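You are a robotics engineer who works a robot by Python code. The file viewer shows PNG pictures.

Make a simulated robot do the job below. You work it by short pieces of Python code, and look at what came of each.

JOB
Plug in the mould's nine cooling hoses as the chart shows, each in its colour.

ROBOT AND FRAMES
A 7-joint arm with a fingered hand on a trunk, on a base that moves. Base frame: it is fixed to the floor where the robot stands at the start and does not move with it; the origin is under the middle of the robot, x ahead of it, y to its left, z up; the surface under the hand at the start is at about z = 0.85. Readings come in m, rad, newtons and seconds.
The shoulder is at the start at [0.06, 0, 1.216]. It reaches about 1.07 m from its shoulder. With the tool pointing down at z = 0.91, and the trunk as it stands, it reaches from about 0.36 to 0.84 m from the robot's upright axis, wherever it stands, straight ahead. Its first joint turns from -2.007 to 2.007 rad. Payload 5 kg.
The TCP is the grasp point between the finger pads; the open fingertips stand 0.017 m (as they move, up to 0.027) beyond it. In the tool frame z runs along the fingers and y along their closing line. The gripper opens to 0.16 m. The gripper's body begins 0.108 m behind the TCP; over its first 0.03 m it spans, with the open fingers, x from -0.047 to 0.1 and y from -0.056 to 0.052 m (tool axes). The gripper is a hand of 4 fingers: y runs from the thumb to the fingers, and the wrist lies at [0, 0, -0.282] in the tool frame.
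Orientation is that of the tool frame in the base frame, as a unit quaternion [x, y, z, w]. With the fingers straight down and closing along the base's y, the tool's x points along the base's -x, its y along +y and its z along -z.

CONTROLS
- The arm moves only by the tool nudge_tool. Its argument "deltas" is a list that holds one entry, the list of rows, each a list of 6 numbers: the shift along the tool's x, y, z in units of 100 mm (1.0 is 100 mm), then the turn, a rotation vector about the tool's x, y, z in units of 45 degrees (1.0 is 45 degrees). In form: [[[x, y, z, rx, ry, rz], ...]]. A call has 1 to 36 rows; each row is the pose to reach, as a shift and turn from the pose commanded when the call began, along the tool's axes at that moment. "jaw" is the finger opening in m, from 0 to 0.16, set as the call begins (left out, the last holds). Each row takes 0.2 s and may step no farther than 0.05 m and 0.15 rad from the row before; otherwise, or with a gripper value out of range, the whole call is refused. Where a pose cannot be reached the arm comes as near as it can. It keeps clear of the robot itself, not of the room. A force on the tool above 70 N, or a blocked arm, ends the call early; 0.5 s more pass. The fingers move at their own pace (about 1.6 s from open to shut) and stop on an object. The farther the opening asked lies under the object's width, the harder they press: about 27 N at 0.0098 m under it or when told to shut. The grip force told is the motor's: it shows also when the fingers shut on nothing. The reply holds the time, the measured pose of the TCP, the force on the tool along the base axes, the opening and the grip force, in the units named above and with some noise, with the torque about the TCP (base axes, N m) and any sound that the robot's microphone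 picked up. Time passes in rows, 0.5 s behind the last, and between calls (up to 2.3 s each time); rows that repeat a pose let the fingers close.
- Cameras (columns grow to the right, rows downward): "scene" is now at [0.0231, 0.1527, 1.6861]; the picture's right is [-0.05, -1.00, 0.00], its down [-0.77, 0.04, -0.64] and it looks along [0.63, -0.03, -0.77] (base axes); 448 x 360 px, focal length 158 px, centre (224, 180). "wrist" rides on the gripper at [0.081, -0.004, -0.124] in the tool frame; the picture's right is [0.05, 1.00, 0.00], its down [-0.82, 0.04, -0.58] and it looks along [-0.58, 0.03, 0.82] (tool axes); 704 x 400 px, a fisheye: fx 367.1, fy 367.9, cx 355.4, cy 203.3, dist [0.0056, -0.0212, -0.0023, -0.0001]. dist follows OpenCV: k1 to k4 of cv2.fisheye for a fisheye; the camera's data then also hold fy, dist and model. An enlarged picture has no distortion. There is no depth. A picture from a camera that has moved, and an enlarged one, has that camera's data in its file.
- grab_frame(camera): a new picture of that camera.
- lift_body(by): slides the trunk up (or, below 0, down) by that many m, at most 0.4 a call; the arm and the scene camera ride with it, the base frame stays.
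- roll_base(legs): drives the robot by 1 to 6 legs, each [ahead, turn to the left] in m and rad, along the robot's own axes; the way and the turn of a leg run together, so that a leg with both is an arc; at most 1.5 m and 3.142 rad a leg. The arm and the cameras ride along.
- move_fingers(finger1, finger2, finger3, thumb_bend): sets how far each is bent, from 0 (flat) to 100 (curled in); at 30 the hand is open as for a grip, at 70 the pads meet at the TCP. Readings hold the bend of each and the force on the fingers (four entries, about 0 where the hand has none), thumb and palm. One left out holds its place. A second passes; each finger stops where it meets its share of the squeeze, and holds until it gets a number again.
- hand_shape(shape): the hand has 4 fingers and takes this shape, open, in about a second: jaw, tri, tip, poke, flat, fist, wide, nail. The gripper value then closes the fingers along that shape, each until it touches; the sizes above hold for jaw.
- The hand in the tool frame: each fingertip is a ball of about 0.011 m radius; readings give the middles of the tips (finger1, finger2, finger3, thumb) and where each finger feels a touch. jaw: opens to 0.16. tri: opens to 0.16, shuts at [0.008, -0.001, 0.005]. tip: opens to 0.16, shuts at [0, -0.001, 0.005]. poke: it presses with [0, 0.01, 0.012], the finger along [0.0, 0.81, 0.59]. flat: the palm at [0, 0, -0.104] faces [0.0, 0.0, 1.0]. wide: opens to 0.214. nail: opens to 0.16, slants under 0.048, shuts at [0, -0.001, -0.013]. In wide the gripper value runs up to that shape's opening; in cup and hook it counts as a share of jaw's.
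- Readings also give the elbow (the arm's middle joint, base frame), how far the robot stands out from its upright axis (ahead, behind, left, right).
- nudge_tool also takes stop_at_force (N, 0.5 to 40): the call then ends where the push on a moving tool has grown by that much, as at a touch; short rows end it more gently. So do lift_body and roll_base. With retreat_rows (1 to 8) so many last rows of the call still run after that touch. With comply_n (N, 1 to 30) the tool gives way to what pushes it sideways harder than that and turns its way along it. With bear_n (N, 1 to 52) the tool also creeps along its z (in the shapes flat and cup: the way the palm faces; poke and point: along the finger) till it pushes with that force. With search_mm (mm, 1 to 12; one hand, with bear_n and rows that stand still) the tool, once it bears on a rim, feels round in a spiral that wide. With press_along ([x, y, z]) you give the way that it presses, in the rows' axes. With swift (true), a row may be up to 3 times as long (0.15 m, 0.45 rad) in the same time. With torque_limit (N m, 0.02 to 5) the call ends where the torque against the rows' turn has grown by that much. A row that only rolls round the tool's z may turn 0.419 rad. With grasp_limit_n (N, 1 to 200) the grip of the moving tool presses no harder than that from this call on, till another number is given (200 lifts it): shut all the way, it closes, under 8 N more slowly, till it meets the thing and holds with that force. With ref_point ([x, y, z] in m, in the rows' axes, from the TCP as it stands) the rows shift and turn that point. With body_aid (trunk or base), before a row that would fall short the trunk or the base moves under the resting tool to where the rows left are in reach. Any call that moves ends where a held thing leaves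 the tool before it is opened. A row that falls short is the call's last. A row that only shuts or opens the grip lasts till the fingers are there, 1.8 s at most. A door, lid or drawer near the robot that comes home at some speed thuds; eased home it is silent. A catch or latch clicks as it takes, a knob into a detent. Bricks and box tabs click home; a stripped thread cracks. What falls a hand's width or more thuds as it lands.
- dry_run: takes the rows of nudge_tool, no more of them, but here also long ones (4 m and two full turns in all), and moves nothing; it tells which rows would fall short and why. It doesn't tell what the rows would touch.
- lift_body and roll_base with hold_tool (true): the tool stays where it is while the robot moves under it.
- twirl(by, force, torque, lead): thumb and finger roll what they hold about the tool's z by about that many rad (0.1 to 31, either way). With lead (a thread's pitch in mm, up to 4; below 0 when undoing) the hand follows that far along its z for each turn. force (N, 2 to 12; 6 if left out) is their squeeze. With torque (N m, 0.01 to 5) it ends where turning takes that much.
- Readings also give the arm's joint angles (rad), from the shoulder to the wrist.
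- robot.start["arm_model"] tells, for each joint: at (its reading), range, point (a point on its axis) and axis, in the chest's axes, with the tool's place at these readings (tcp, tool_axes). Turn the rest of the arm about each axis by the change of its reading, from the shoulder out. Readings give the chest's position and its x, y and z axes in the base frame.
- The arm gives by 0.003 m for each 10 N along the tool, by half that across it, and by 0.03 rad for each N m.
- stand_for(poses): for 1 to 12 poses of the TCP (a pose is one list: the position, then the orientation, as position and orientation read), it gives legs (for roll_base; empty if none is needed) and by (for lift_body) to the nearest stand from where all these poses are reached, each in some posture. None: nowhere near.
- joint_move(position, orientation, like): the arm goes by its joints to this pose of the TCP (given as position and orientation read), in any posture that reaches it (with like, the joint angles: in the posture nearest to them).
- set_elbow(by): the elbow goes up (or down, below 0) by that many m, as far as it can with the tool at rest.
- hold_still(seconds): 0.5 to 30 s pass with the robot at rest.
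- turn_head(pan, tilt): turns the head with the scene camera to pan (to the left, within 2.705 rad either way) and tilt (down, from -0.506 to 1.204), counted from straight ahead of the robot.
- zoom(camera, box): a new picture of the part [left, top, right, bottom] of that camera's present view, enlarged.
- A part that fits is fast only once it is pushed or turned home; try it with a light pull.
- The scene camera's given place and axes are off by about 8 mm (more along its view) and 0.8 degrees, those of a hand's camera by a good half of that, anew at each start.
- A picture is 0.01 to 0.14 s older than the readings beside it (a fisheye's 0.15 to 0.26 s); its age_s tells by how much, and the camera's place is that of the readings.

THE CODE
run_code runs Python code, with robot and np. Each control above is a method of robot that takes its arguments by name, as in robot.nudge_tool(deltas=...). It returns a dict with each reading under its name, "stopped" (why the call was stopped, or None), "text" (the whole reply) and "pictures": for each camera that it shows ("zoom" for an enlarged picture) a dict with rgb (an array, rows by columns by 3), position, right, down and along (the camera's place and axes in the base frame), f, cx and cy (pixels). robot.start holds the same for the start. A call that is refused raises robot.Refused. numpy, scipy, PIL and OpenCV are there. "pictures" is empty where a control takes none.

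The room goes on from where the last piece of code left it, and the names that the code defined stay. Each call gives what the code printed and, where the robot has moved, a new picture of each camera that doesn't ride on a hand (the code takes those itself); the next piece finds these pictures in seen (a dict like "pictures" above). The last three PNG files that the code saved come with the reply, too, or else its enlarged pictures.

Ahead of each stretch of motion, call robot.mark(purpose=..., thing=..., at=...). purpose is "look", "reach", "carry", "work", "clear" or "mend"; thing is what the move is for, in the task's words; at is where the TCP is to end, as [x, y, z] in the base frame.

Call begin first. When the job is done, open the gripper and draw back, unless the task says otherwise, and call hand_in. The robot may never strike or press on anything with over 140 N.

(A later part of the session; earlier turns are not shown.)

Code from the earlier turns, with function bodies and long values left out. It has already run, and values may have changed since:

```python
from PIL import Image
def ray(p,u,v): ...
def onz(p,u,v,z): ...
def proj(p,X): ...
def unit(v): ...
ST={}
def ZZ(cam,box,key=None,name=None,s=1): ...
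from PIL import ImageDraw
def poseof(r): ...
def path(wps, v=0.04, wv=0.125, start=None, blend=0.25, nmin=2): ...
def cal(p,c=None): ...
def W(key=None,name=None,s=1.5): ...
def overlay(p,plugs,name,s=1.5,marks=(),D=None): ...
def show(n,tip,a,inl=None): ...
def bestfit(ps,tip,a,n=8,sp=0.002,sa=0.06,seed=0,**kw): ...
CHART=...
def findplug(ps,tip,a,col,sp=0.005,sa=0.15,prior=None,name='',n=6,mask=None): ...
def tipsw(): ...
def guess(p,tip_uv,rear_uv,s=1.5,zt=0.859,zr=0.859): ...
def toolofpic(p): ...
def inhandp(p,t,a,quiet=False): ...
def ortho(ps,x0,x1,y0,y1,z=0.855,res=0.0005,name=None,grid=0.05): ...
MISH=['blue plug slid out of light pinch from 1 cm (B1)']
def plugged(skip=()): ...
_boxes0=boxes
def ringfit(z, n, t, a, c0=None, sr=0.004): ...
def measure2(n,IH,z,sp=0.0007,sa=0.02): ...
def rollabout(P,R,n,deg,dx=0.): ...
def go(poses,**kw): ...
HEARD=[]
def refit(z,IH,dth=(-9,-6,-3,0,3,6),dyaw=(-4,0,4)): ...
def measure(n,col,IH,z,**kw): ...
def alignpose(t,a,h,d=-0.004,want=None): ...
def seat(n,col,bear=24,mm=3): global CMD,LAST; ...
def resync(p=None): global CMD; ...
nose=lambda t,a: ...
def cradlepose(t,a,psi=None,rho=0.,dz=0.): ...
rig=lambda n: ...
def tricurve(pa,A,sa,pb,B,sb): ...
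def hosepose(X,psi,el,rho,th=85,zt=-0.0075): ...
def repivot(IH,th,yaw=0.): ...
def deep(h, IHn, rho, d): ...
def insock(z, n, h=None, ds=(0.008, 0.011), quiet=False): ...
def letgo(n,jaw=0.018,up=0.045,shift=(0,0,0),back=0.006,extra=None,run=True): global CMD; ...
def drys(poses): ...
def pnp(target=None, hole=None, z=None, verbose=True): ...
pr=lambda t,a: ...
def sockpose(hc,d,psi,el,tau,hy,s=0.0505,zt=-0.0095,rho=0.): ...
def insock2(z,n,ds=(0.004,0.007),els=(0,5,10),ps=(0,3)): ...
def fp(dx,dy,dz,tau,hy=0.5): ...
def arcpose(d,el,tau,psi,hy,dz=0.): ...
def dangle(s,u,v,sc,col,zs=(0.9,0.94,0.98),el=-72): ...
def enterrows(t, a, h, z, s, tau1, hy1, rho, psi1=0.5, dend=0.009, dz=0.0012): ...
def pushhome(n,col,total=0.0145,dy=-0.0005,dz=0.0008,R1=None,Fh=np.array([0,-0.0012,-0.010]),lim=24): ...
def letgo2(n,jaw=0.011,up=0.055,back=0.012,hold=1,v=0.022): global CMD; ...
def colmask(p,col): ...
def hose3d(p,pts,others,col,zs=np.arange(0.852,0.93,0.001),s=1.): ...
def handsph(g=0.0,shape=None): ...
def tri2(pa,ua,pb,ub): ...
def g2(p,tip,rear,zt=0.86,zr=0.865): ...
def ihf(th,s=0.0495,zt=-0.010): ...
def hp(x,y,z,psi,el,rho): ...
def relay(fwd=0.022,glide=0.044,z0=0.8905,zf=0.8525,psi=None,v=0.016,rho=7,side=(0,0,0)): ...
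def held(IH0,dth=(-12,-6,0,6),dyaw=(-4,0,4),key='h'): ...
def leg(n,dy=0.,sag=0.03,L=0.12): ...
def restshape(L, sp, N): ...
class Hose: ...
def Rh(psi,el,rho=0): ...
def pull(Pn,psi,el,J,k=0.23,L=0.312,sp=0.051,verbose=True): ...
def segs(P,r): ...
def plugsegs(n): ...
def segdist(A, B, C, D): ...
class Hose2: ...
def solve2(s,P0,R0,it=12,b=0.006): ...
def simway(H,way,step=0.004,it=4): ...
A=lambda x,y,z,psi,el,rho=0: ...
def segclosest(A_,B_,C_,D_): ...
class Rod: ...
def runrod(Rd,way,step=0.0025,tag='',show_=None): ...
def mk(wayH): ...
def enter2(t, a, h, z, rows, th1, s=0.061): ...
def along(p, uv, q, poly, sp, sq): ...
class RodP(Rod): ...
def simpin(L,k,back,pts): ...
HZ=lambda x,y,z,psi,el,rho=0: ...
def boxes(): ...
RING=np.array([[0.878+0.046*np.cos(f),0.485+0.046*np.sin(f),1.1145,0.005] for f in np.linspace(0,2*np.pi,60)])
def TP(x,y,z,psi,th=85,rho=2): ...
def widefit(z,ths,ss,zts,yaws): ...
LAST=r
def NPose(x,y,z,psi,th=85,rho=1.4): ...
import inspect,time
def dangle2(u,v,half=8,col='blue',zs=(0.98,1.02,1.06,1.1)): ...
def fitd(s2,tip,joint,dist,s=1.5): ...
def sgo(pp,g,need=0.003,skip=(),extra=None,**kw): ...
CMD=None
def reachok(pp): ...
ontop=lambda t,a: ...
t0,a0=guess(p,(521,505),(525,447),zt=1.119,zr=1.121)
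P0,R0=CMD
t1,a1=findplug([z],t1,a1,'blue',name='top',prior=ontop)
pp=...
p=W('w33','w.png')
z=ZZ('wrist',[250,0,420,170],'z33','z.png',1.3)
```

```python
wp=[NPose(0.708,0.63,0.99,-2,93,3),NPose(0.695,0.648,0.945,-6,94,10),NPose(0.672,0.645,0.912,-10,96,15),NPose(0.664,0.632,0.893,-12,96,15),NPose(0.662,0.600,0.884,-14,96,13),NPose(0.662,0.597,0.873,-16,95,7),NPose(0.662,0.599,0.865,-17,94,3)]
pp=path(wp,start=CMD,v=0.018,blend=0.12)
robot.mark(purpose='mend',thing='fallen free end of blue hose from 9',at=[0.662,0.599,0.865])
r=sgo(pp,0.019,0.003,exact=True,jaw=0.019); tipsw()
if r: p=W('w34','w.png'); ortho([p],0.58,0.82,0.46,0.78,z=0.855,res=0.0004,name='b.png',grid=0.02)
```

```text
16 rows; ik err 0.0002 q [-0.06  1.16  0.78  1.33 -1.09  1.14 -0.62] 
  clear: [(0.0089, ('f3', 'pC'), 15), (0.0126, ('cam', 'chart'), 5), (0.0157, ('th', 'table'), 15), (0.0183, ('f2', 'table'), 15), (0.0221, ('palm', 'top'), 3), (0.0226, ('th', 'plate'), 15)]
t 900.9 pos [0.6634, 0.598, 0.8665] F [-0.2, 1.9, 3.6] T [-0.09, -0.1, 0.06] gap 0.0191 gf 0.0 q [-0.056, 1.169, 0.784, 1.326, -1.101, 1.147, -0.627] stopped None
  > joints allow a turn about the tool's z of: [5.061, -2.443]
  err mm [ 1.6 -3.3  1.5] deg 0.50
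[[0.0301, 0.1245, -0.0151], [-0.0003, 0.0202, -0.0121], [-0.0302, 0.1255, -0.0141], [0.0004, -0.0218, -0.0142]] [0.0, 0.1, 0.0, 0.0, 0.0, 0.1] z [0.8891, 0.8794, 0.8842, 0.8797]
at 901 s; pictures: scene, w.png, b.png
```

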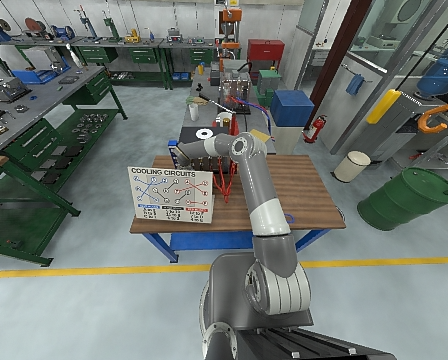

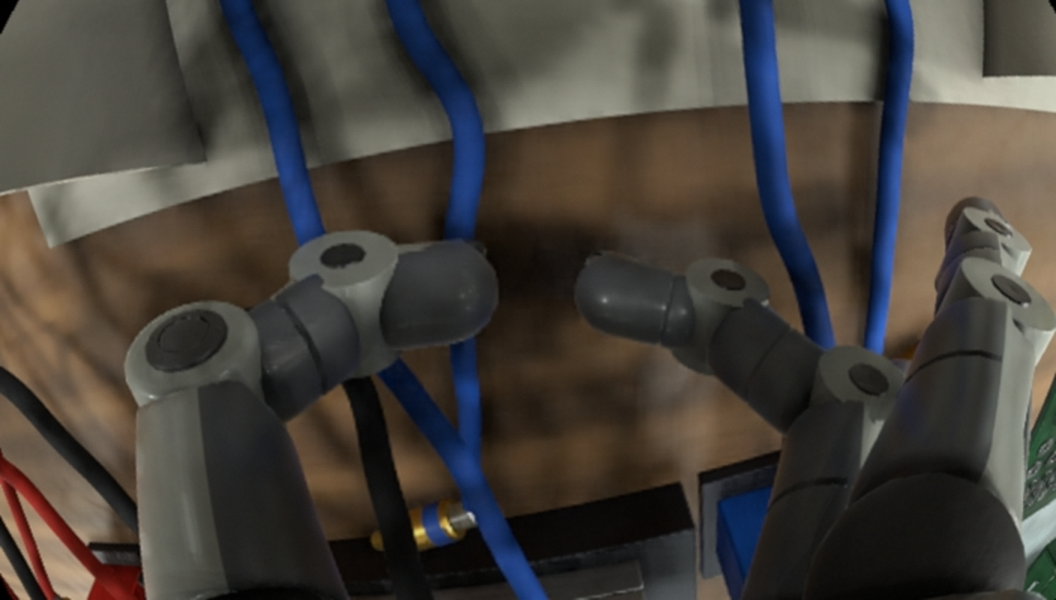

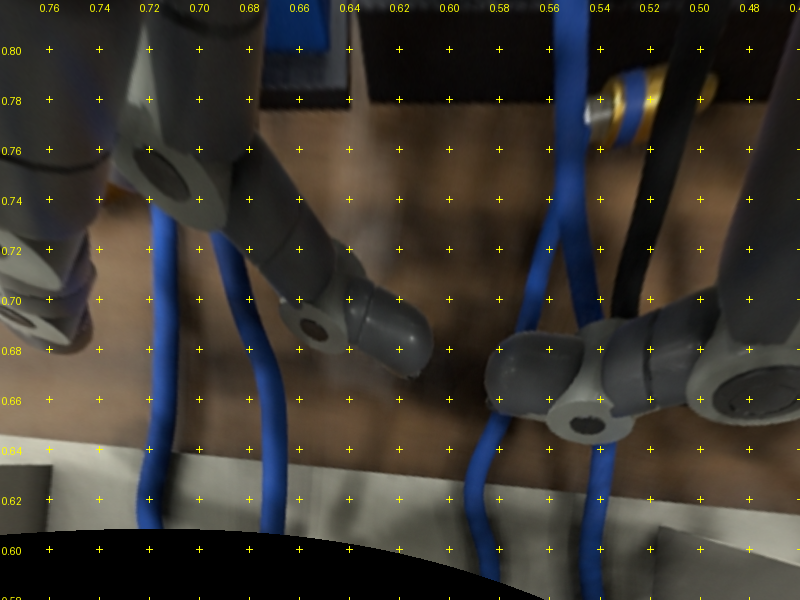

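```python
wp=[NPose(0.660,0.588,0.861,-17,94,-1),NPose(0.659,0.577,0.859,-17,94,-4)]
pp=path(wp,start=CMD,v=0.010,blend=0.1)
r=sgo(pp,0.019,-0.003,exact=True); tipsw()
if r: p=W('w35','w.png'); ortho([p],0.58,0.82,0.46,0.78,z=0.855,res=0.0004,name='b.png',grid=0.02)
```

```text
4 rows; ik err 0.0001 q [-0.11  1.18  0.73  1.28 -1.12  1.27 -0.67] 
  clear: [(0.0025, ('f3', 'table'), 3), (0.0067, ('f1', 'table'), 3), (0.0092, ('f3', 'pC'), 0), (0.0099, ('f2', 'table'), 3), (0.0123, ('th', 'table'), 3), (0.0201, ('f1', 'plate'), 3)]
t 902.3 pos [0.6605, 0.5774, 0.8634] F [2.4, 8.7, 8.1] T [0.05, -0.22, 0.25] gap 0.0192 gf 0.0 q [-0.11, 1.169, 0.723, 1.276, -1.121, 1.269, -0.675] stopped None
  > joints allow a turn about the tool's z of: [5.061, -2.269]
  err mm [ 2.2 -0.4  4.4] deg 0.48
[[0.0301, 0.1245, -0.0151], [-0.0003, 0.0202, -0.0121], [-0.0297, 0.1283, -0.019], [0.0004, -0.0218, -0.0142]] [0.1, 0.0, 0.0, 0.0, 0.1, 0.0] z [0.8716, 0.874, 0.8715, 0.8791]
at 902 s; pictures: scene, w.png, b.png
```

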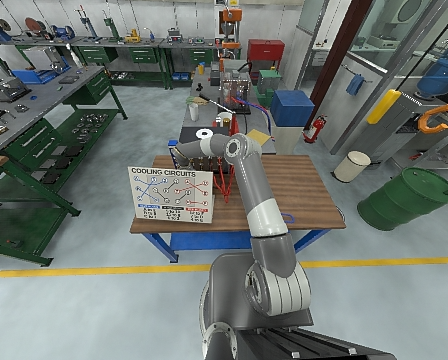

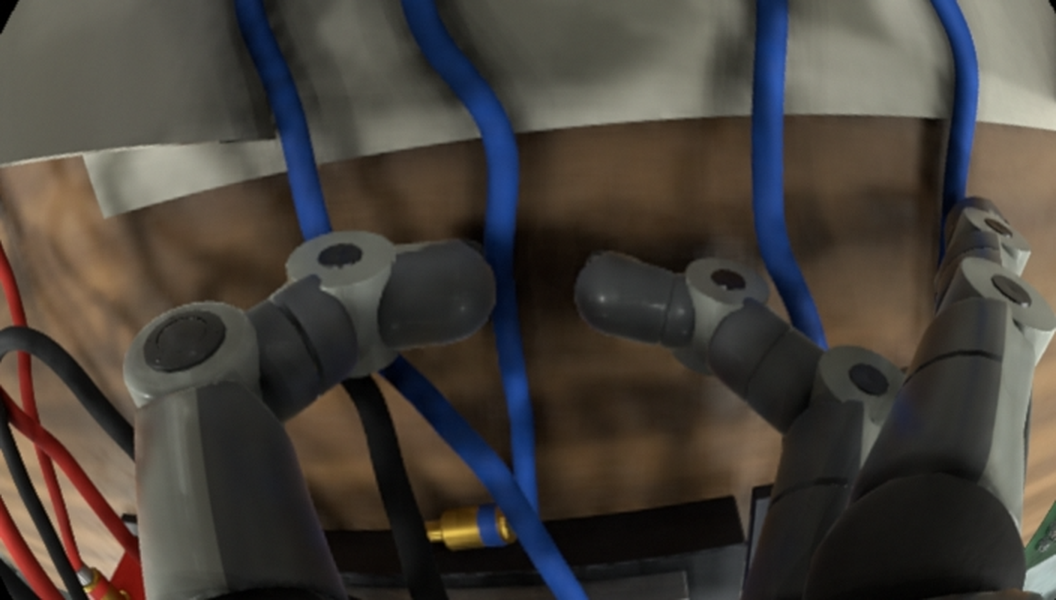

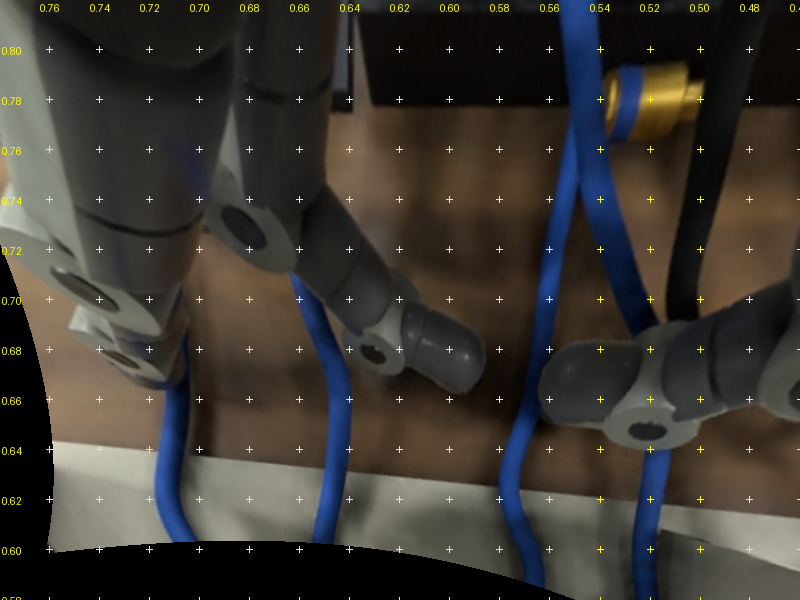

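```python
wp=[NPose(0.665,0.5715,0.855,-15,93,-3),NPose(0.671,0.569,0.8445,-14,92,-2.5)]
pp=path(wp,start=CMD,v=0.007,blend=0.1)
r=sgo(pp,0.019,-0.013,exact=True,stop_at_force=9); tipsw(); print(HEARD[-1])
if r: p=W('w36','w.png')
```

```text
5 rows; ik err 0.0001 q [-0.09  1.19  0.72  1.3  -1.14  1.19 -0.69] 
  clear: [(-0.0076, ('f3', 'table'), 4), (-0.0055, ('f1', 'table'), 4), (-0.004, ('f2', 'table'), 4), (-0.0027, ('th', 'table'), 4), (0.0157, ('palm', 'p5'), 4), (0.0181, ('f3', 'pC'), 0)]
t 904.0 pos [0.6676, 0.5751, 0.8567] F [-4.1, 5.4, 5.5] T [0.31, -0.36, 0.2] gap 0.0194 gf 0.0 q [-0.086, 1.162, 0.726, 1.321, -1.136, 1.178, -0.674] stopped stopped in row 5: the force on the tool changed by as much as was asked; the commanded pose now lies on the row's line, as far along as the tool got
  > joints allow a turn about the tool's z of: [5.061, -2.269]
  > stopped in row 5: the force on the tool changed by as much as was asked; the commanded pose now lies on the row's line, as far along as the tool got
  err mm [-3.2  5.1 12.2] deg 1.10
[[0.03, 0.1241, -0.0137], [-0.0003, 0.0202, -0.0121], [-0.03, 0.1237, -0.0129], [0.0008, -0.0234, -0.0131]] [0.0, 0.0, 0.0, 0.1, 0.0, 0.0] z [0.8678, 0.8682, 0.8654, 0.8705]
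(895.4, 'heard: thud, thud')
at 904 s; pictures: scene, w.png
```

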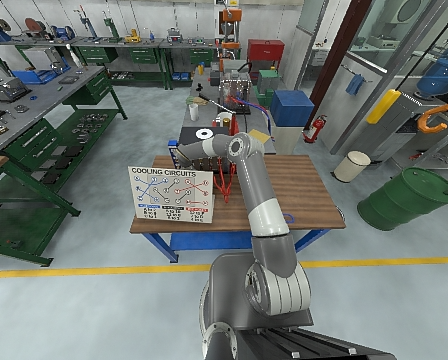

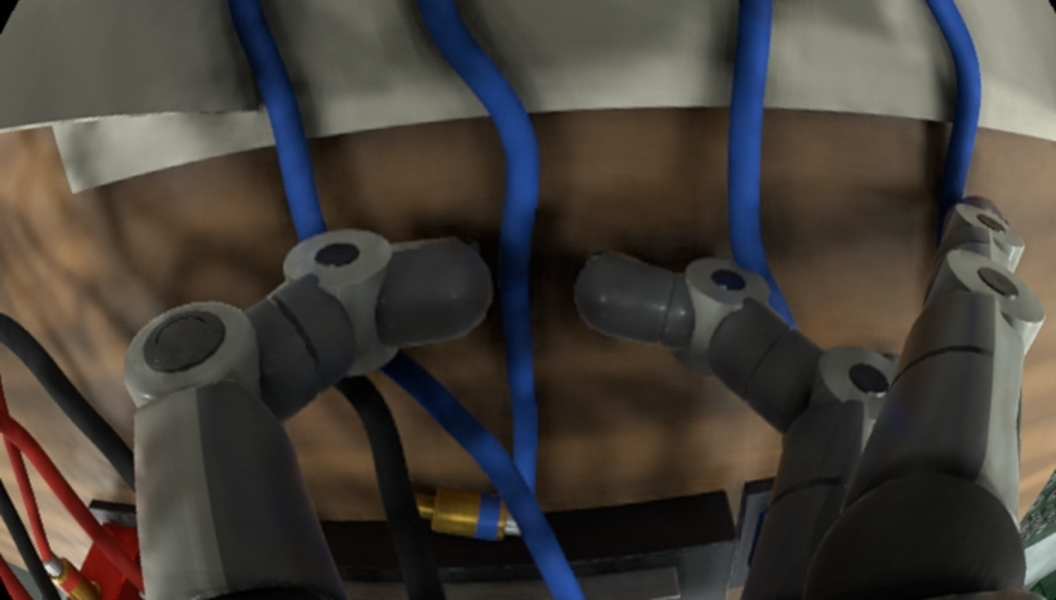

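```python
Pn,Rn=poseof(LAST)
G=NPose(0.667,0.5725,0.844,-14,92,-2.5)
pp=[(Pn*(1-f)+G[0]*f,G[1]) for f in(0.35,0.65,0.88,1)]
r=sgo(pp,0.019,-0.013,stop_at_force=16); tipsw(); print(HEARD[-1])
if r: p=W('w37','w.png')
```

```text
4 rows; ik err 0.0001 q [-0.1   1.19  0.71  1.3  -1.14  1.19 -0.68] 
  clear: [(-0.0081, ('f3', 'table'), 3), (-0.006, ('f1', 'table'), 3), (-0.0045, ('f2', 'table'), 3), (-0.0032, ('th', 'table'), 3), (0.018, ('f3', 'pC'), 0), (0.0183, ('palm', 'p5'), 2)]
t 905.3 pos [0.6686, 0.5754, 0.8507] F [-1.5, 4.7, 19.5] T [1.26, -0.44, 0.4] gap 0.0191 gf 0.1 q [-0.077, 1.175, 0.73, 1.319, -1.127, 1.161, -0.682] stopped None
  > joints allow a turn about the tool's z of: [5.061, -2.269]
  err mm [1.8 1.9 6.7] deg 1.75
[[0.0297, 0.1266, -0.0162], [-0.0003, 0.0202, -0.0121], [-0.0294, 0.1265, -0.0166], [0.0005, -0.0222, -0.0136]] [0.0, 0.1, 0.0, 0.0, 0.1, 0.1] z [0.8661, 0.8625, 0.8645, 0.8646]
(895.4, 'heard: thud, thud')
at 905 s; pictures: scene, w.png
```

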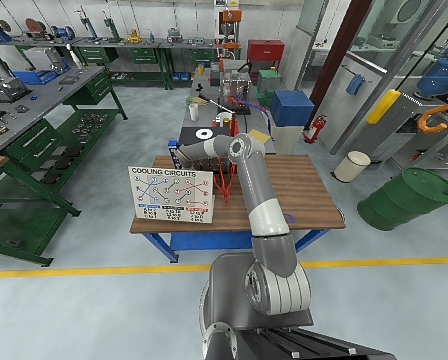

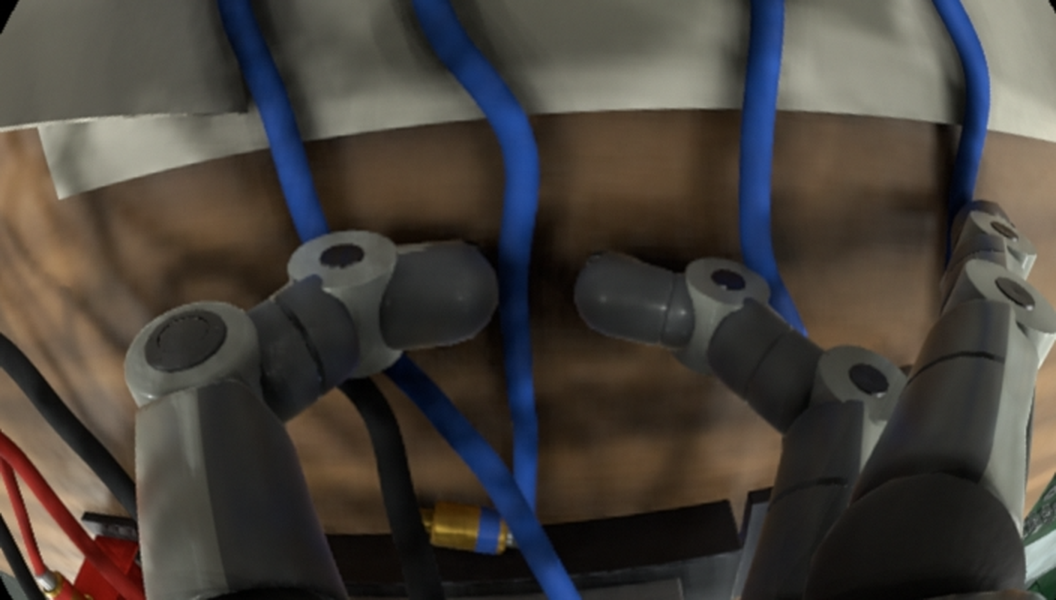

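```python
wp=[NPose(0.668,0.582,0.8455,-11,92,0),NPose(0.676,0.600,0.8465,-4,90,1.4),NPose(0.690,0.615,0.8465,4,87,1.4)]
pp=path(wp,start=CMD,v=0.010,blend=0.1)
r=sgo(pp,0.0125,-0.013,exact=True,jaw=0.0125); tipsw(); print(HEARD[-1])
if r: p=W('w38','w.png'); ortho([p],0.58,0.82,0.46,0.78,z=0.855,res=0.0004,name='b.png',grid=0.02)
```

```text
7 rows; ik err 0.0002 q [-0.14  1.22  0.75  1.24 -1.2   1.11 -0.91] 
  clear: [(-0.0053, ('f3', 'table'), 0), (-0.0035, ('f2', 'table'), 0), (-0.0032, ('f1', 'table'), 0), (-0.0031, ('th', 'table'), 0), (0.002, ('f1', 'plate'), 6), (0.0065, ('palm', 'p5'), 6)]
t 907.3 pos [0.6888, 0.6138, 0.8484] F [-11.9, -4.6, 13.9] T [0.71, -0.22, -0.38] gap 0.0121 gf 0.1 q [-0.124, 1.21, 0.745, 1.258, -1.176, 1.101, -0.892] stopped None
  > touch: [-, -, -, [0.0014, -0.0176, -0.0019]]
  > joints allow a turn about the tool's z of: [5.061, -2.094]
  err mm [-1.8 -3.1  1.9] deg 1.37
[[0.0303, 0.1247, -0.0169], [-0.0002, 0.0168, -0.0107], [-0.0298, 0.123, -0.0124], [0.0001, -0.0178, -0.0133]] [0.0, 0.2, 0.1, 0.1, 7.7, 0.1] z [0.8682, 0.8597, 0.8665, 0.8611]
(895.4, 'heard: thud, thud')
at 907 s; pictures: scene, w.png, b.png
```

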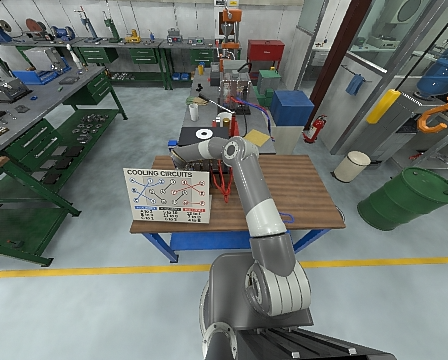

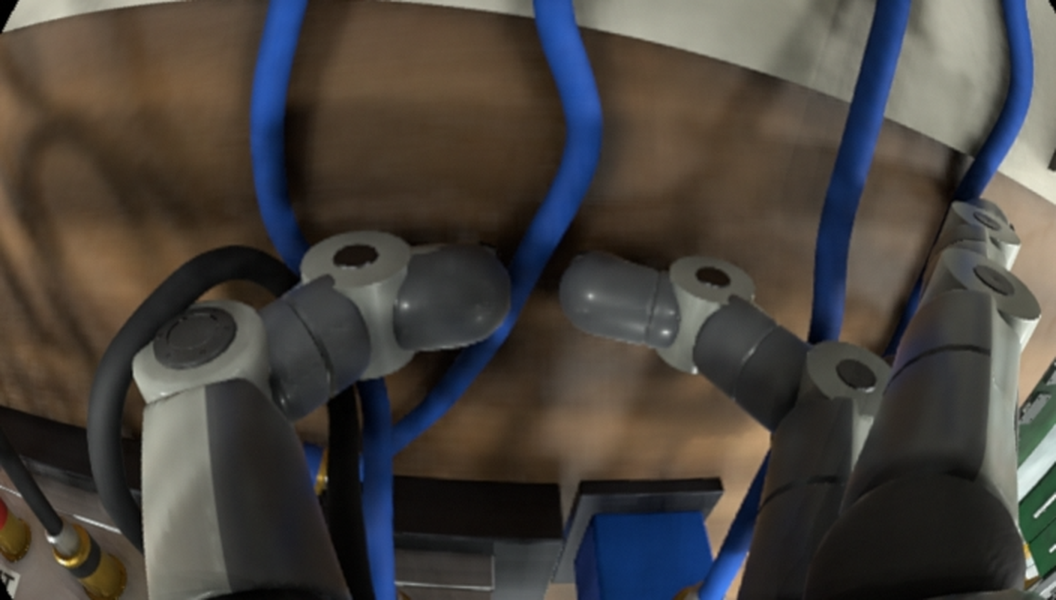

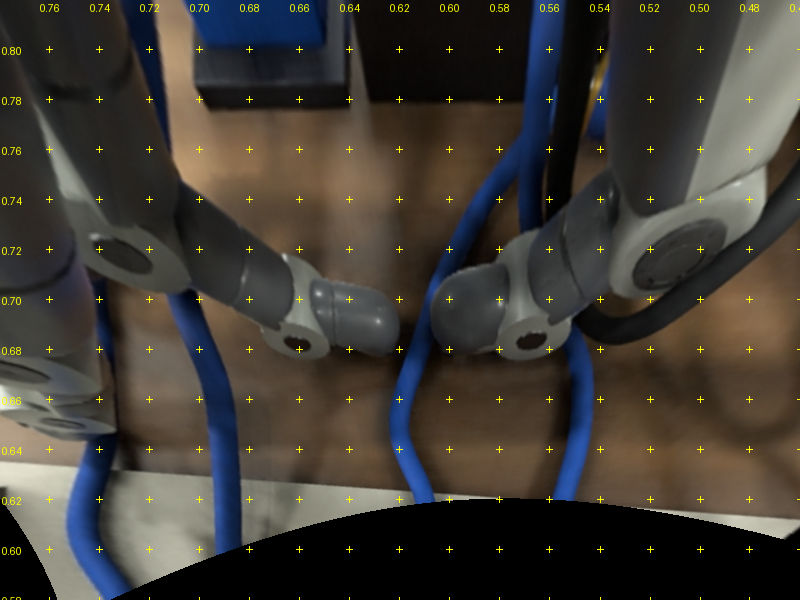

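```python
s2=ZZ('scene',[115,155,225,235],'d17','s.png',2)
for k in('d15','d16'):
    print(k,ST[k]['f'],ST[k]['position'])
im=Image.fromarray(s2['rgb']).resize((896,720),Image.LANCZOS); d=ImageDraw.Draw(im)
for X in([0.571,0.433,1.114],[0.615,0.853,1.114]):
    u,v=(proj(cal(s2),np.array(X))[0]+.5)*2-.5; print(u,v); d.line([u-8,v,u+8,v],fill='red'); d.line([u,v-8,u,v+8],fill='red')
im.save('s.png')
```

```text
d15 437.2 [0.0667 0.4056 1.6819]
d16 1178.7 [0.0665 0.4051 1.6808]
793.5485258348044 173.23621122474887
101.28970448630912 127.24621230579505
at 907 s; pictures: s.png
```

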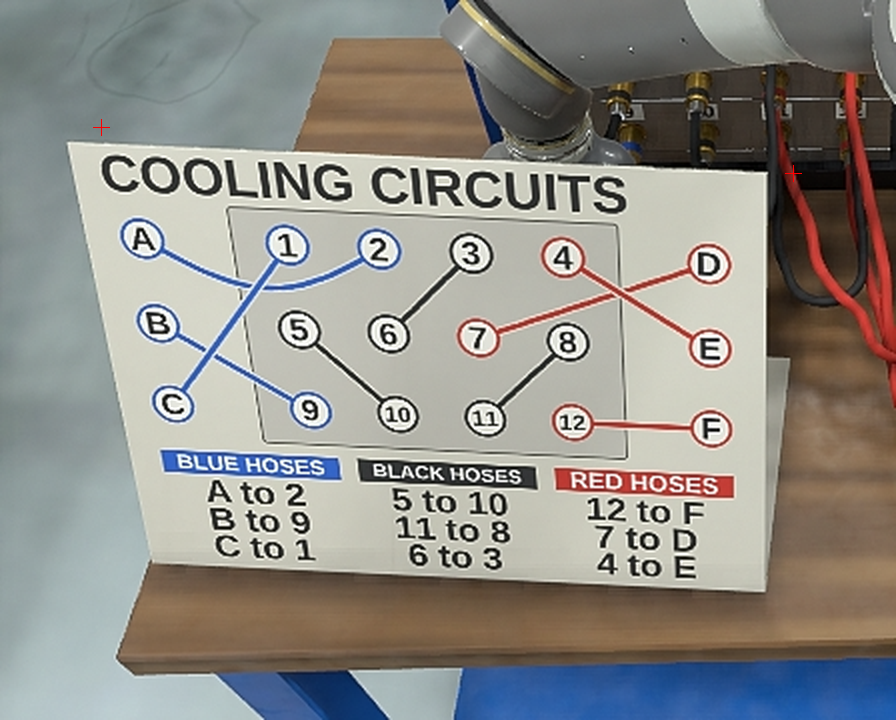

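```python
q=cal(s2)
print('now  L',onz(q,67/2,142/2,1.114),' R',onz(q,768/2,174/2,1.114))
q0=cal(ST['d15']); print('before L',onz(q0,268/2,535/2,1.114))
q1=cal(ST['d16']); print('before R',onz(q1,711/2,501/2,1.114))
print('bottom now L',onz(q,152/2,561/2,0.852),' R',onz(q,765/2,591/2,0.852),'plate rear R',onz(q,789/2,358/2,0.853))
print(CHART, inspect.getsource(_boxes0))
```

```text
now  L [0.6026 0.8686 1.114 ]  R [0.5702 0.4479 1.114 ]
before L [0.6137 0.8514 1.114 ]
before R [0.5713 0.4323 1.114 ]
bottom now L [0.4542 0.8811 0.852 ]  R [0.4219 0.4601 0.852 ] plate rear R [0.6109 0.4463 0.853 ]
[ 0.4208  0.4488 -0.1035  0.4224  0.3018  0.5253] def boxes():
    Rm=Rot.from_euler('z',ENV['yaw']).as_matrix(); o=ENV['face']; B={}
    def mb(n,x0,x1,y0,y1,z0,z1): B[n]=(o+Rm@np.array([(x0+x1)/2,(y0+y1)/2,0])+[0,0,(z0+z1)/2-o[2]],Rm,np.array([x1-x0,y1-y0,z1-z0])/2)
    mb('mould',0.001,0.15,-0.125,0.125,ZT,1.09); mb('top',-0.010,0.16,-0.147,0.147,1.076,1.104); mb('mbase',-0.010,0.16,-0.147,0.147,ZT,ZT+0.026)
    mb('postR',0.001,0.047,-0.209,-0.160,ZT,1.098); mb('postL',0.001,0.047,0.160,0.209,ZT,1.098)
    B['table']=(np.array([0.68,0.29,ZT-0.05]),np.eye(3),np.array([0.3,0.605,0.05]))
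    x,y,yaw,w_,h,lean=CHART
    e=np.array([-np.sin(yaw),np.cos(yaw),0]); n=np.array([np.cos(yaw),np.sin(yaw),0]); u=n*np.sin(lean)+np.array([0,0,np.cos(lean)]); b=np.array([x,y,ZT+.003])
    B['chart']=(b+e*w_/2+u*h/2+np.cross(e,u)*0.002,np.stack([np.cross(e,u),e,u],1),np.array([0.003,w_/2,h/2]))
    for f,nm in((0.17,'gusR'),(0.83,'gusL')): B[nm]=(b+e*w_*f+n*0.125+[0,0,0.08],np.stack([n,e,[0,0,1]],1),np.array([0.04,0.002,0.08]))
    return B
at 907 s; pictures: none, as the robot has not moved
```

```python
MISH.append('chart slid about 1.7 cm to the left (turned 1.4 deg) while raking a blue hose; still upright')
CHART=np.array([0.4195,0.4605,-0.078,0.4224,0.3018,0.5253])
G=NPose(0.6885,0.6125,0.8455,-4,88,2)
r=go([G]*4,jaw=0,exact=True); tipsw()
wp=[NPose(0.687,0.613,0.858,-3,89,4),NPose(0.682,0.617,0.873,3,90,6),NPose(0.674,0.627,0.882,16,91,7)]
pp=path(wp,start=CMD,v=0.010,blend=0.1)
r=sgo(pp,0.0,-0.02,exact=True); tipsw(); print(HEARD[-1])
if r: p=W('w39','w.png')
```

```text
t 908.6 pos [0.6897, 0.6138, 0.8492] F [-4.0, 2.2, 14.6] T [0.78, -0.15, -0.02] gap 0.0001 gf 26.7 q [-0.126, 1.208, 0.737, 1.25, -1.152, 1.1, -0.792] stopped None
  > mean force: [-4.76, -0.7, 14.61]
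  > touch: [-, -, [-0.0302, 0.112, 0.0056], [0.0001, -0.0142, -0.0019]]
  > joints allow a turn about the tool's z of: [5.061, -2.269]
  err mm [ 0.6 -0.6  3.7] deg 0.64
[[0.0303, 0.1232, -0.0133], [0.0001, 0.0097, -0.0109], [-0.0305, 0.1121, -0.0055], [0.0, -0.0138, -0.0142]] [0.0, 0.0, 0.5, 0.0, 1.0, 0.0] z [0.8671, 0.8605, 0.8607, 0.8628]
7 rows; ik err 0.0001 q [-0.07  1.21  0.85  1.24 -1.12  1.19 -1.23] 
  clear: [(-0.0119, ('f1', 'table'), 0), (-0.0102, ('f3', 'table'), 0), (0.0006, ('th', 'table'), 0), (0.0021, ('f2', 'table'), 0), (0.0069, ('f3', 'pC'), 0), (0.0105, ('palm', 'p5'), 0)]
t 910.5 pos [0.6733, 0.6276, 0.8776] F [-3.6, -1.5, -1.8] T [0.17, -0.04, -0.24] gap 0.0001 gf 26.9 q [-0.068, 1.222, 0.85, 1.23, -1.136, 1.21, -1.218] stopped None
  > joints allow a turn about the tool's z of: [5.411, -1.745]
  err mm [ 0.4 -2.3 -4.4] deg 1.48
[[0.0299, 0.096, 0.004], [0.0001, 0.0097, -0.0109], [-0.0304, 0.094, 0.0032], [0.0003, -0.0129, -0.0129]] [0.1, 0.0, 0.0, 0.0, 0.1, 0.0] z [0.8855, 0.8895, 0.884, 0.889]
(895.4, 'heard: thud, thud')
at 911 s; pictures: scene, w.png
```

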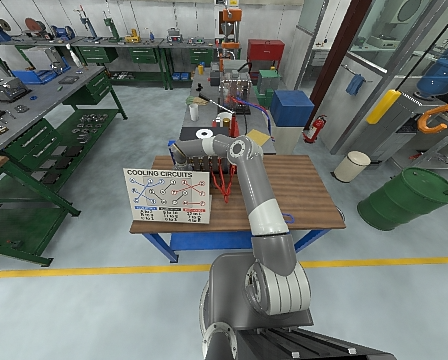

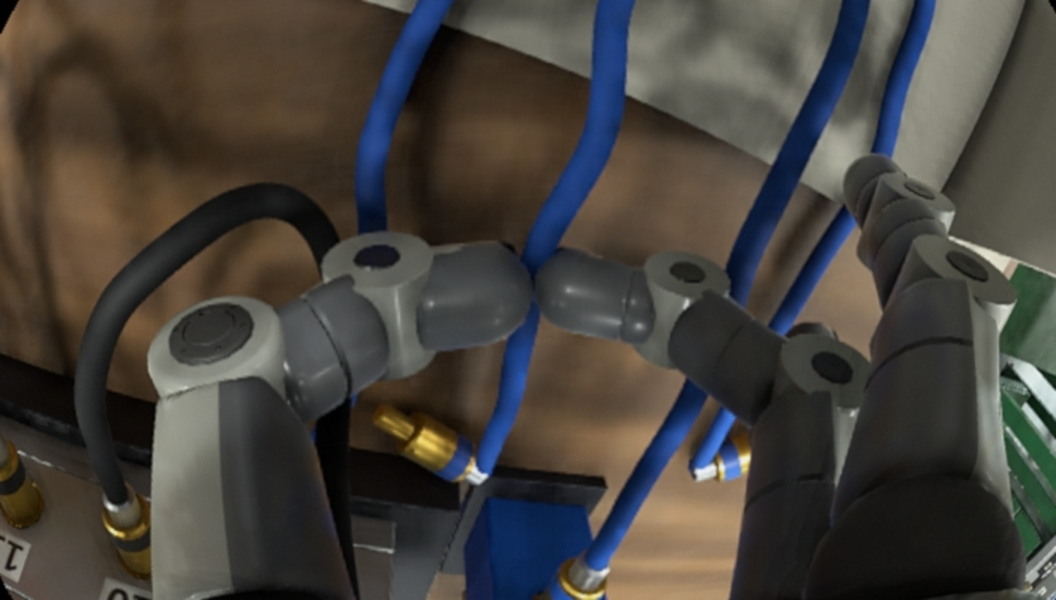

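```python
wp=[NPose(0.677,0.634,0.925,9,91,5),NPose(0.688,0.66,0.968,-14,92,4),NPose(0.694,0.68,1.02,-33,91,4),NPose(0.688,0.68,1.10,-35,86,4),NPose(0.692,0.675,1.175,-32,78,4),NPose(0.735,0.648,1.205,-25,74,3)]
pp=path(wp,start=CMD,v=0.02,blend=0.15)
robot.mark(purpose='mend',thing='free end of blue hose from 9, to the mould top',at=[0.735,0.648,1.205])
r=sgo(pp,0.0,0.003,exact=True); tipsw(); print(HEARD[-1])
if r: p=W('w40','w.png'); z=ZZ('wrist',[270,200,440,390],'z40','z.png')
```

```text
21 rows; ik err 0.0001 q [-0.36  0.85  0.65  0.85 -1.25  1.72 -0.79] 
  clear: [(0.0007, ('cam', 'chart'), 6), (0.0265, ('palm', 'p5'), 0), (0.0341, ('th', 'p5'), 0), (0.0343, ('f1', 'plate'), 0), (0.0362, ('f3', 'table'), 0), (0.0363, ('f3', 'postL'), 8)]
NOT RUN
[[0.0299, 0.096, 0.004], [0.0001, 0.0097, -0.0109], [-0.0304, 0.094, 0.0032], [0.0003, -0.0129, -0.0129]] [0.1, 0.0, 0.0, 0.0, 0.1, 0.0] z [0.8855, 0.8895, 0.884, 0.889]
(895.4, 'heard: thud, thud')
at 911 s; pictures: scene
```

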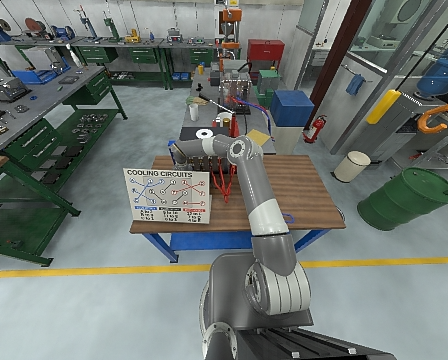

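```python
wp=[NPose(0.679,0.638,0.92,4,92,4),NPose(0.692,0.668,0.955,-24,95,2),NPose(0.697,0.682,1.01,-36,94,1),NPose(0.69,0.68,1.10,-36,86,3),NPose(0.692,0.675,1.175,-32,78,4),NPose(0.735,0.648,1.205,-25,74,3)]
pp=path(wp,start=CMD,v=0.02,blend=0.15)
r=sgo(pp,0.0,0.006,exact=True); tipsw(); print(HEARD[-1])
if r: p=W('w40','w.png'); z=ZZ('wrist',[270,200,440,390],'z40','z.png')
```

```text
22 rows; ik err 0.0002 q [-0.36  0.85  0.64  0.85 -1.25  1.72 -0.79] 
  clear: [(0.0117, ('cam', 'chart'), 6), (0.0266, ('palm', 'p5'), 0), (0.0287, ('f3', 'postL'), 9), (0.0338, ('f1', 'plate'), 0), (0.0345, ('th', 'p5'), 0), (0.035, ('palm', 'postL'), 7)]
t 915.4 pos [0.7446, 0.648, 1.2] F [-0.4, -0.4, -4.3] T [-0.02, -0.06, 0.0] gap 0.0001 gf 27.4 q [-0.386, 0.873, 0.613, 0.798, -1.244, 1.744, -0.827] stopped None
  > joints allow a turn about the tool's z of: [3.84, -2.094]
  err mm [ 5.4 -0.4 -5. ] deg 0.76
[[0.03, 0.0949, 0.0048], [0.0001, 0.0097, -0.0109], [-0.0302, 0.0944, 0.0042], [-0.0002, -0.013, -0.0134]] [0.1, 0.0, 0.1, 0.0, 0.1, 0.0] z [1.1912, 1.2109, 1.208, 1.2124]
(895.4, 'heard: thud, thud')
at 916 s; pictures: scene, w.png, z.png
```

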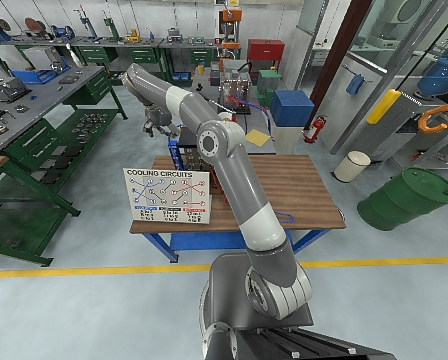

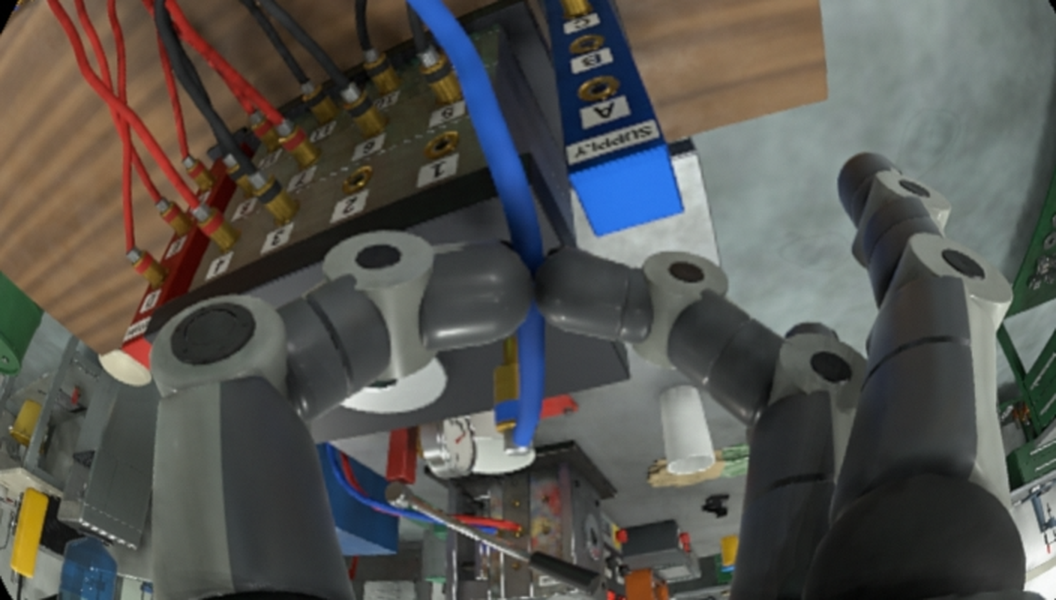

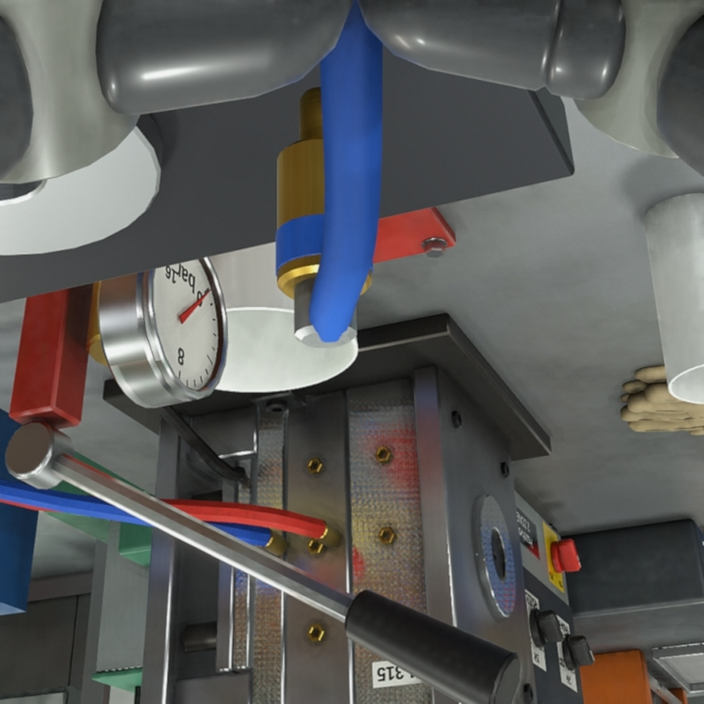

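```python
def fith(z,tip,joint,dists,s=1.):
    q=cal(z); res=[]
    for dd in dists:
        o,d=ray(q,joint[0]/s,joint[1]/s); J=o+unit(d)*dd; o,d2=ray(q,tip[0]/s,tip[1]/s); d2=unit(d2); b=(J-o)@d2; disc=b*b-(J-o)@(J-o)+0.052**2
        T=o+d2*(b+np.sqrt(max(disc,0)))
        try: res.append(bestfit([z],T,unit(T-J),n=3,sp=0.001,sa=0.04,rmm=(1.5,1,.7,.5,.35)))
        except Exception as e: pass
    res.sort(key=lambda o:-o[2]); t,a,inl=res[0]; show('hang',t,a,inl); Pn,Rn=toolofpic(z); print('joint',t-a*0.052,'rel',Rn.T@(t-a*0.052-Pn)); overlay(z,[(t,a)],'o.png',1); return t,a
t,a=fith(z,(320,98),(326,330),(0.18,0.19,0.20,0.21))
```

```text
hang tip [0.8367 0.6054 1.1534] psi -167.2 el -89.1 inl 53
joint [0.8375 0.6056 1.2054] rel [-0.101   0.0001  0.0233]
at 916 s; pictures: o.png
```

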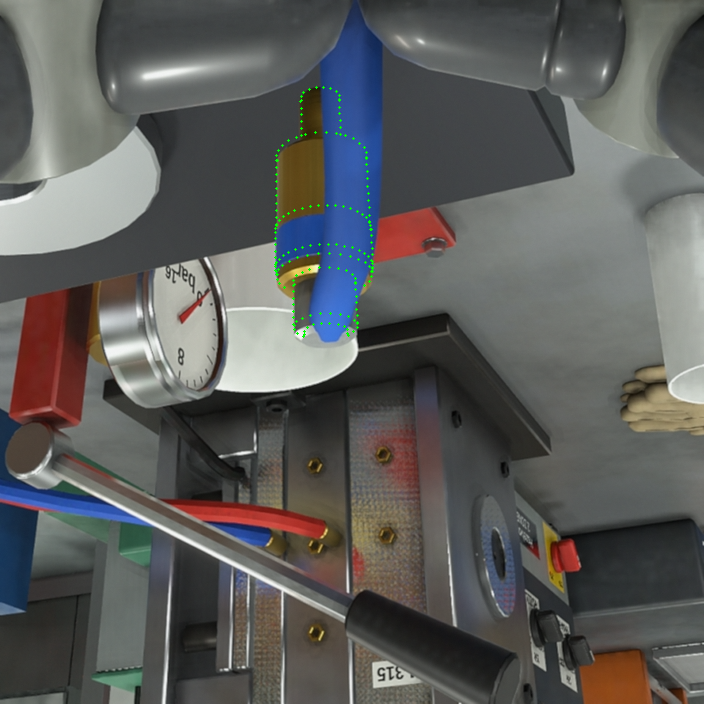

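```python
wp=[NPose(0.80,0.612,1.178,-15,70,3),NPose(0.840,0.592,1.160,-9,68,3),NPose(0.842,0.591,1.146,-8,68,3),NPose(0.826,0.594,1.146,-8,73,3),NPose(0.810,0.596,1.137,-8,78,3),NPose(0.801,0.5975,1.122,-8,82,3),NPose(0.799,0.598,1.1095,-8,84,2.5)]
pp=path(wp,start=CMD,v=0.014,blend=0.1)
robot.mark(purpose='work',thing='straighten blue plug on the mould top',at=[0.80,0.598,1.11])
r=sgo(pp,0.0,-0.012,exact=True,extra={'ring':RING}); tipsw()
if r: p=W('w41','w.png'); z=ZZ('wrist',[280,150,440,390],'z41','z.png')
```

```text
17 rows; ik err 0.0002 q [-0.26  1.08  0.68  0.63 -1.16  1.73 -1.31] 
  clear: [(-0.0017, ('f3', 'postL'), 16), (0.0003, ('th', 'top'), 16), (0.0018, ('f2', 'top'), 16), (0.003, ('f1', 'postL'), 16), (0.018, ('f2', 'postL'), 16), (0.0209, ('th', 'mould'), 16)]
t 920.7 pos [0.8051, 0.5968, 1.1117] F [0.5, -1.7, 10.0] T [0.07, 0.12, 0.06] gap 0.0001 gf 26.4 q [-0.288, 1.11, 0.654, 0.546, -1.176, 1.784, -1.353] stopped None
  > touch: [[0.0249, 0.0939, 0.0131], [0.0065, 0.002, -0.001], -, -]
  > joints allow a turn about the tool's z of: [4.363, -1.571]
  err mm [ 4.5 -3.1  2.2] deg 0.60
[[0.03, 0.0952, 0.0049], [0.0001, 0.0097, -0.0109], [-0.0302, 0.0944, 0.0042], [-0.0001, -0.0133, -0.0136]] [0.7, 2.7, 0.1, 0.0, 0.1, 0.0] z [1.1073, 1.1229, 1.1142, 1.1247]
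at 921 s; pictures: scene, w.png, z.png
```

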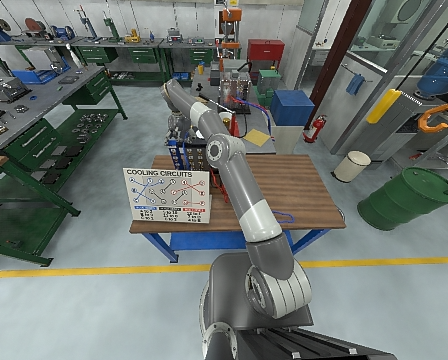

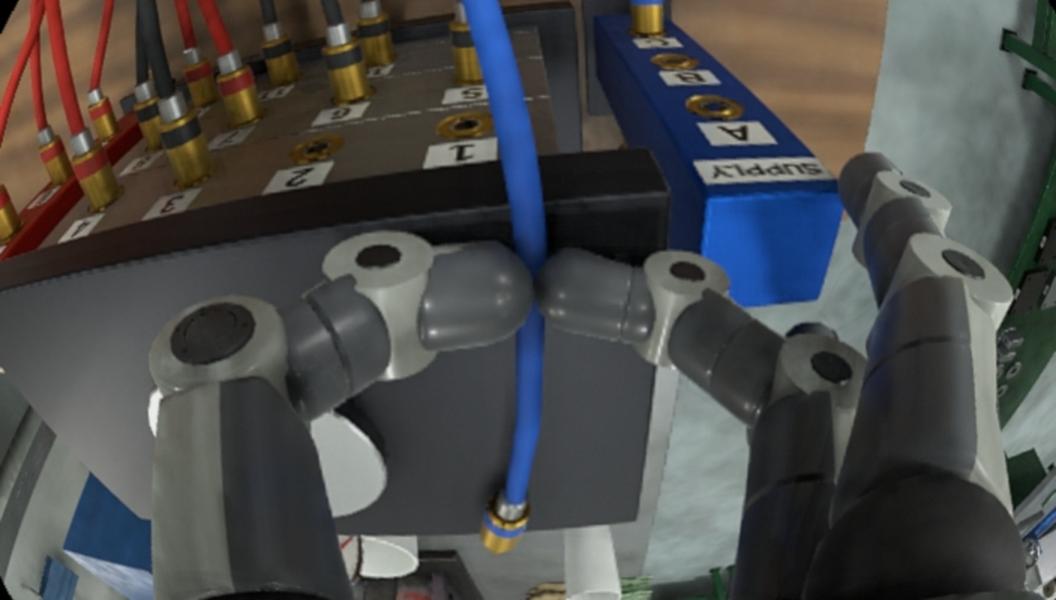

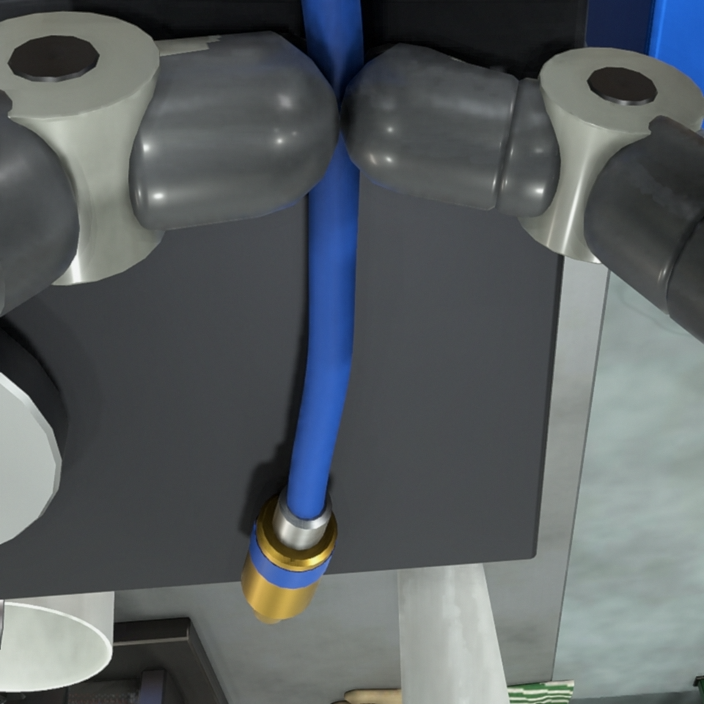

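```python
ortho([p],0.76,0.98,0.50,0.72,z=1.111,res=0.0003,name='b.png',grid=0.02)
robot.mark(purpose='reach',thing='blue plug, just behind its ferrule',at=[0.81,0.596,1.11])
P0,R0=CMD; r=go([(P0,R0),(P0+[0.002,-0.0003,0],R0),(P0+[0.005,-0.0007,0],R0)],jaw=0.0058,exact=True); tipsw()
p=W('w42','w.png'); z=ZZ('wrist',[280,150,440,390],'z42','z.png')
```

```text
t 923.8 pos [0.8084, 0.5974, 1.11] F [-3.8, -0.1, 6.8] T [-0.09, 0.04, -0.04] gap 0.0072 gf 0.0 q [-0.311, 1.14, 0.635, 0.475, -1.18, 1.826, -1.398] stopped None
  > touch: [-, [0.005, 0.0059, -0.0026], -, [0.0027, -0.0151, -0.0028]]
  > joints allow a turn about the tool's z of: [4.363, -1.571]
  err mm [ 2.8 -1.8  0.5] deg 0.81
[[0.0302, 0.1234, -0.0154], [-0.0002, 0.0139, -0.0126], [-0.0297, 0.1243, -0.0153], [0.0002, -0.0151, -0.015]] [0.0, 1.5, 0.0, 0.1, 5.7, 0.0] z [1.127, 1.1231, 1.1327, 1.1243]
at 924 s; pictures: scene, b.png, w.png, z.png
```

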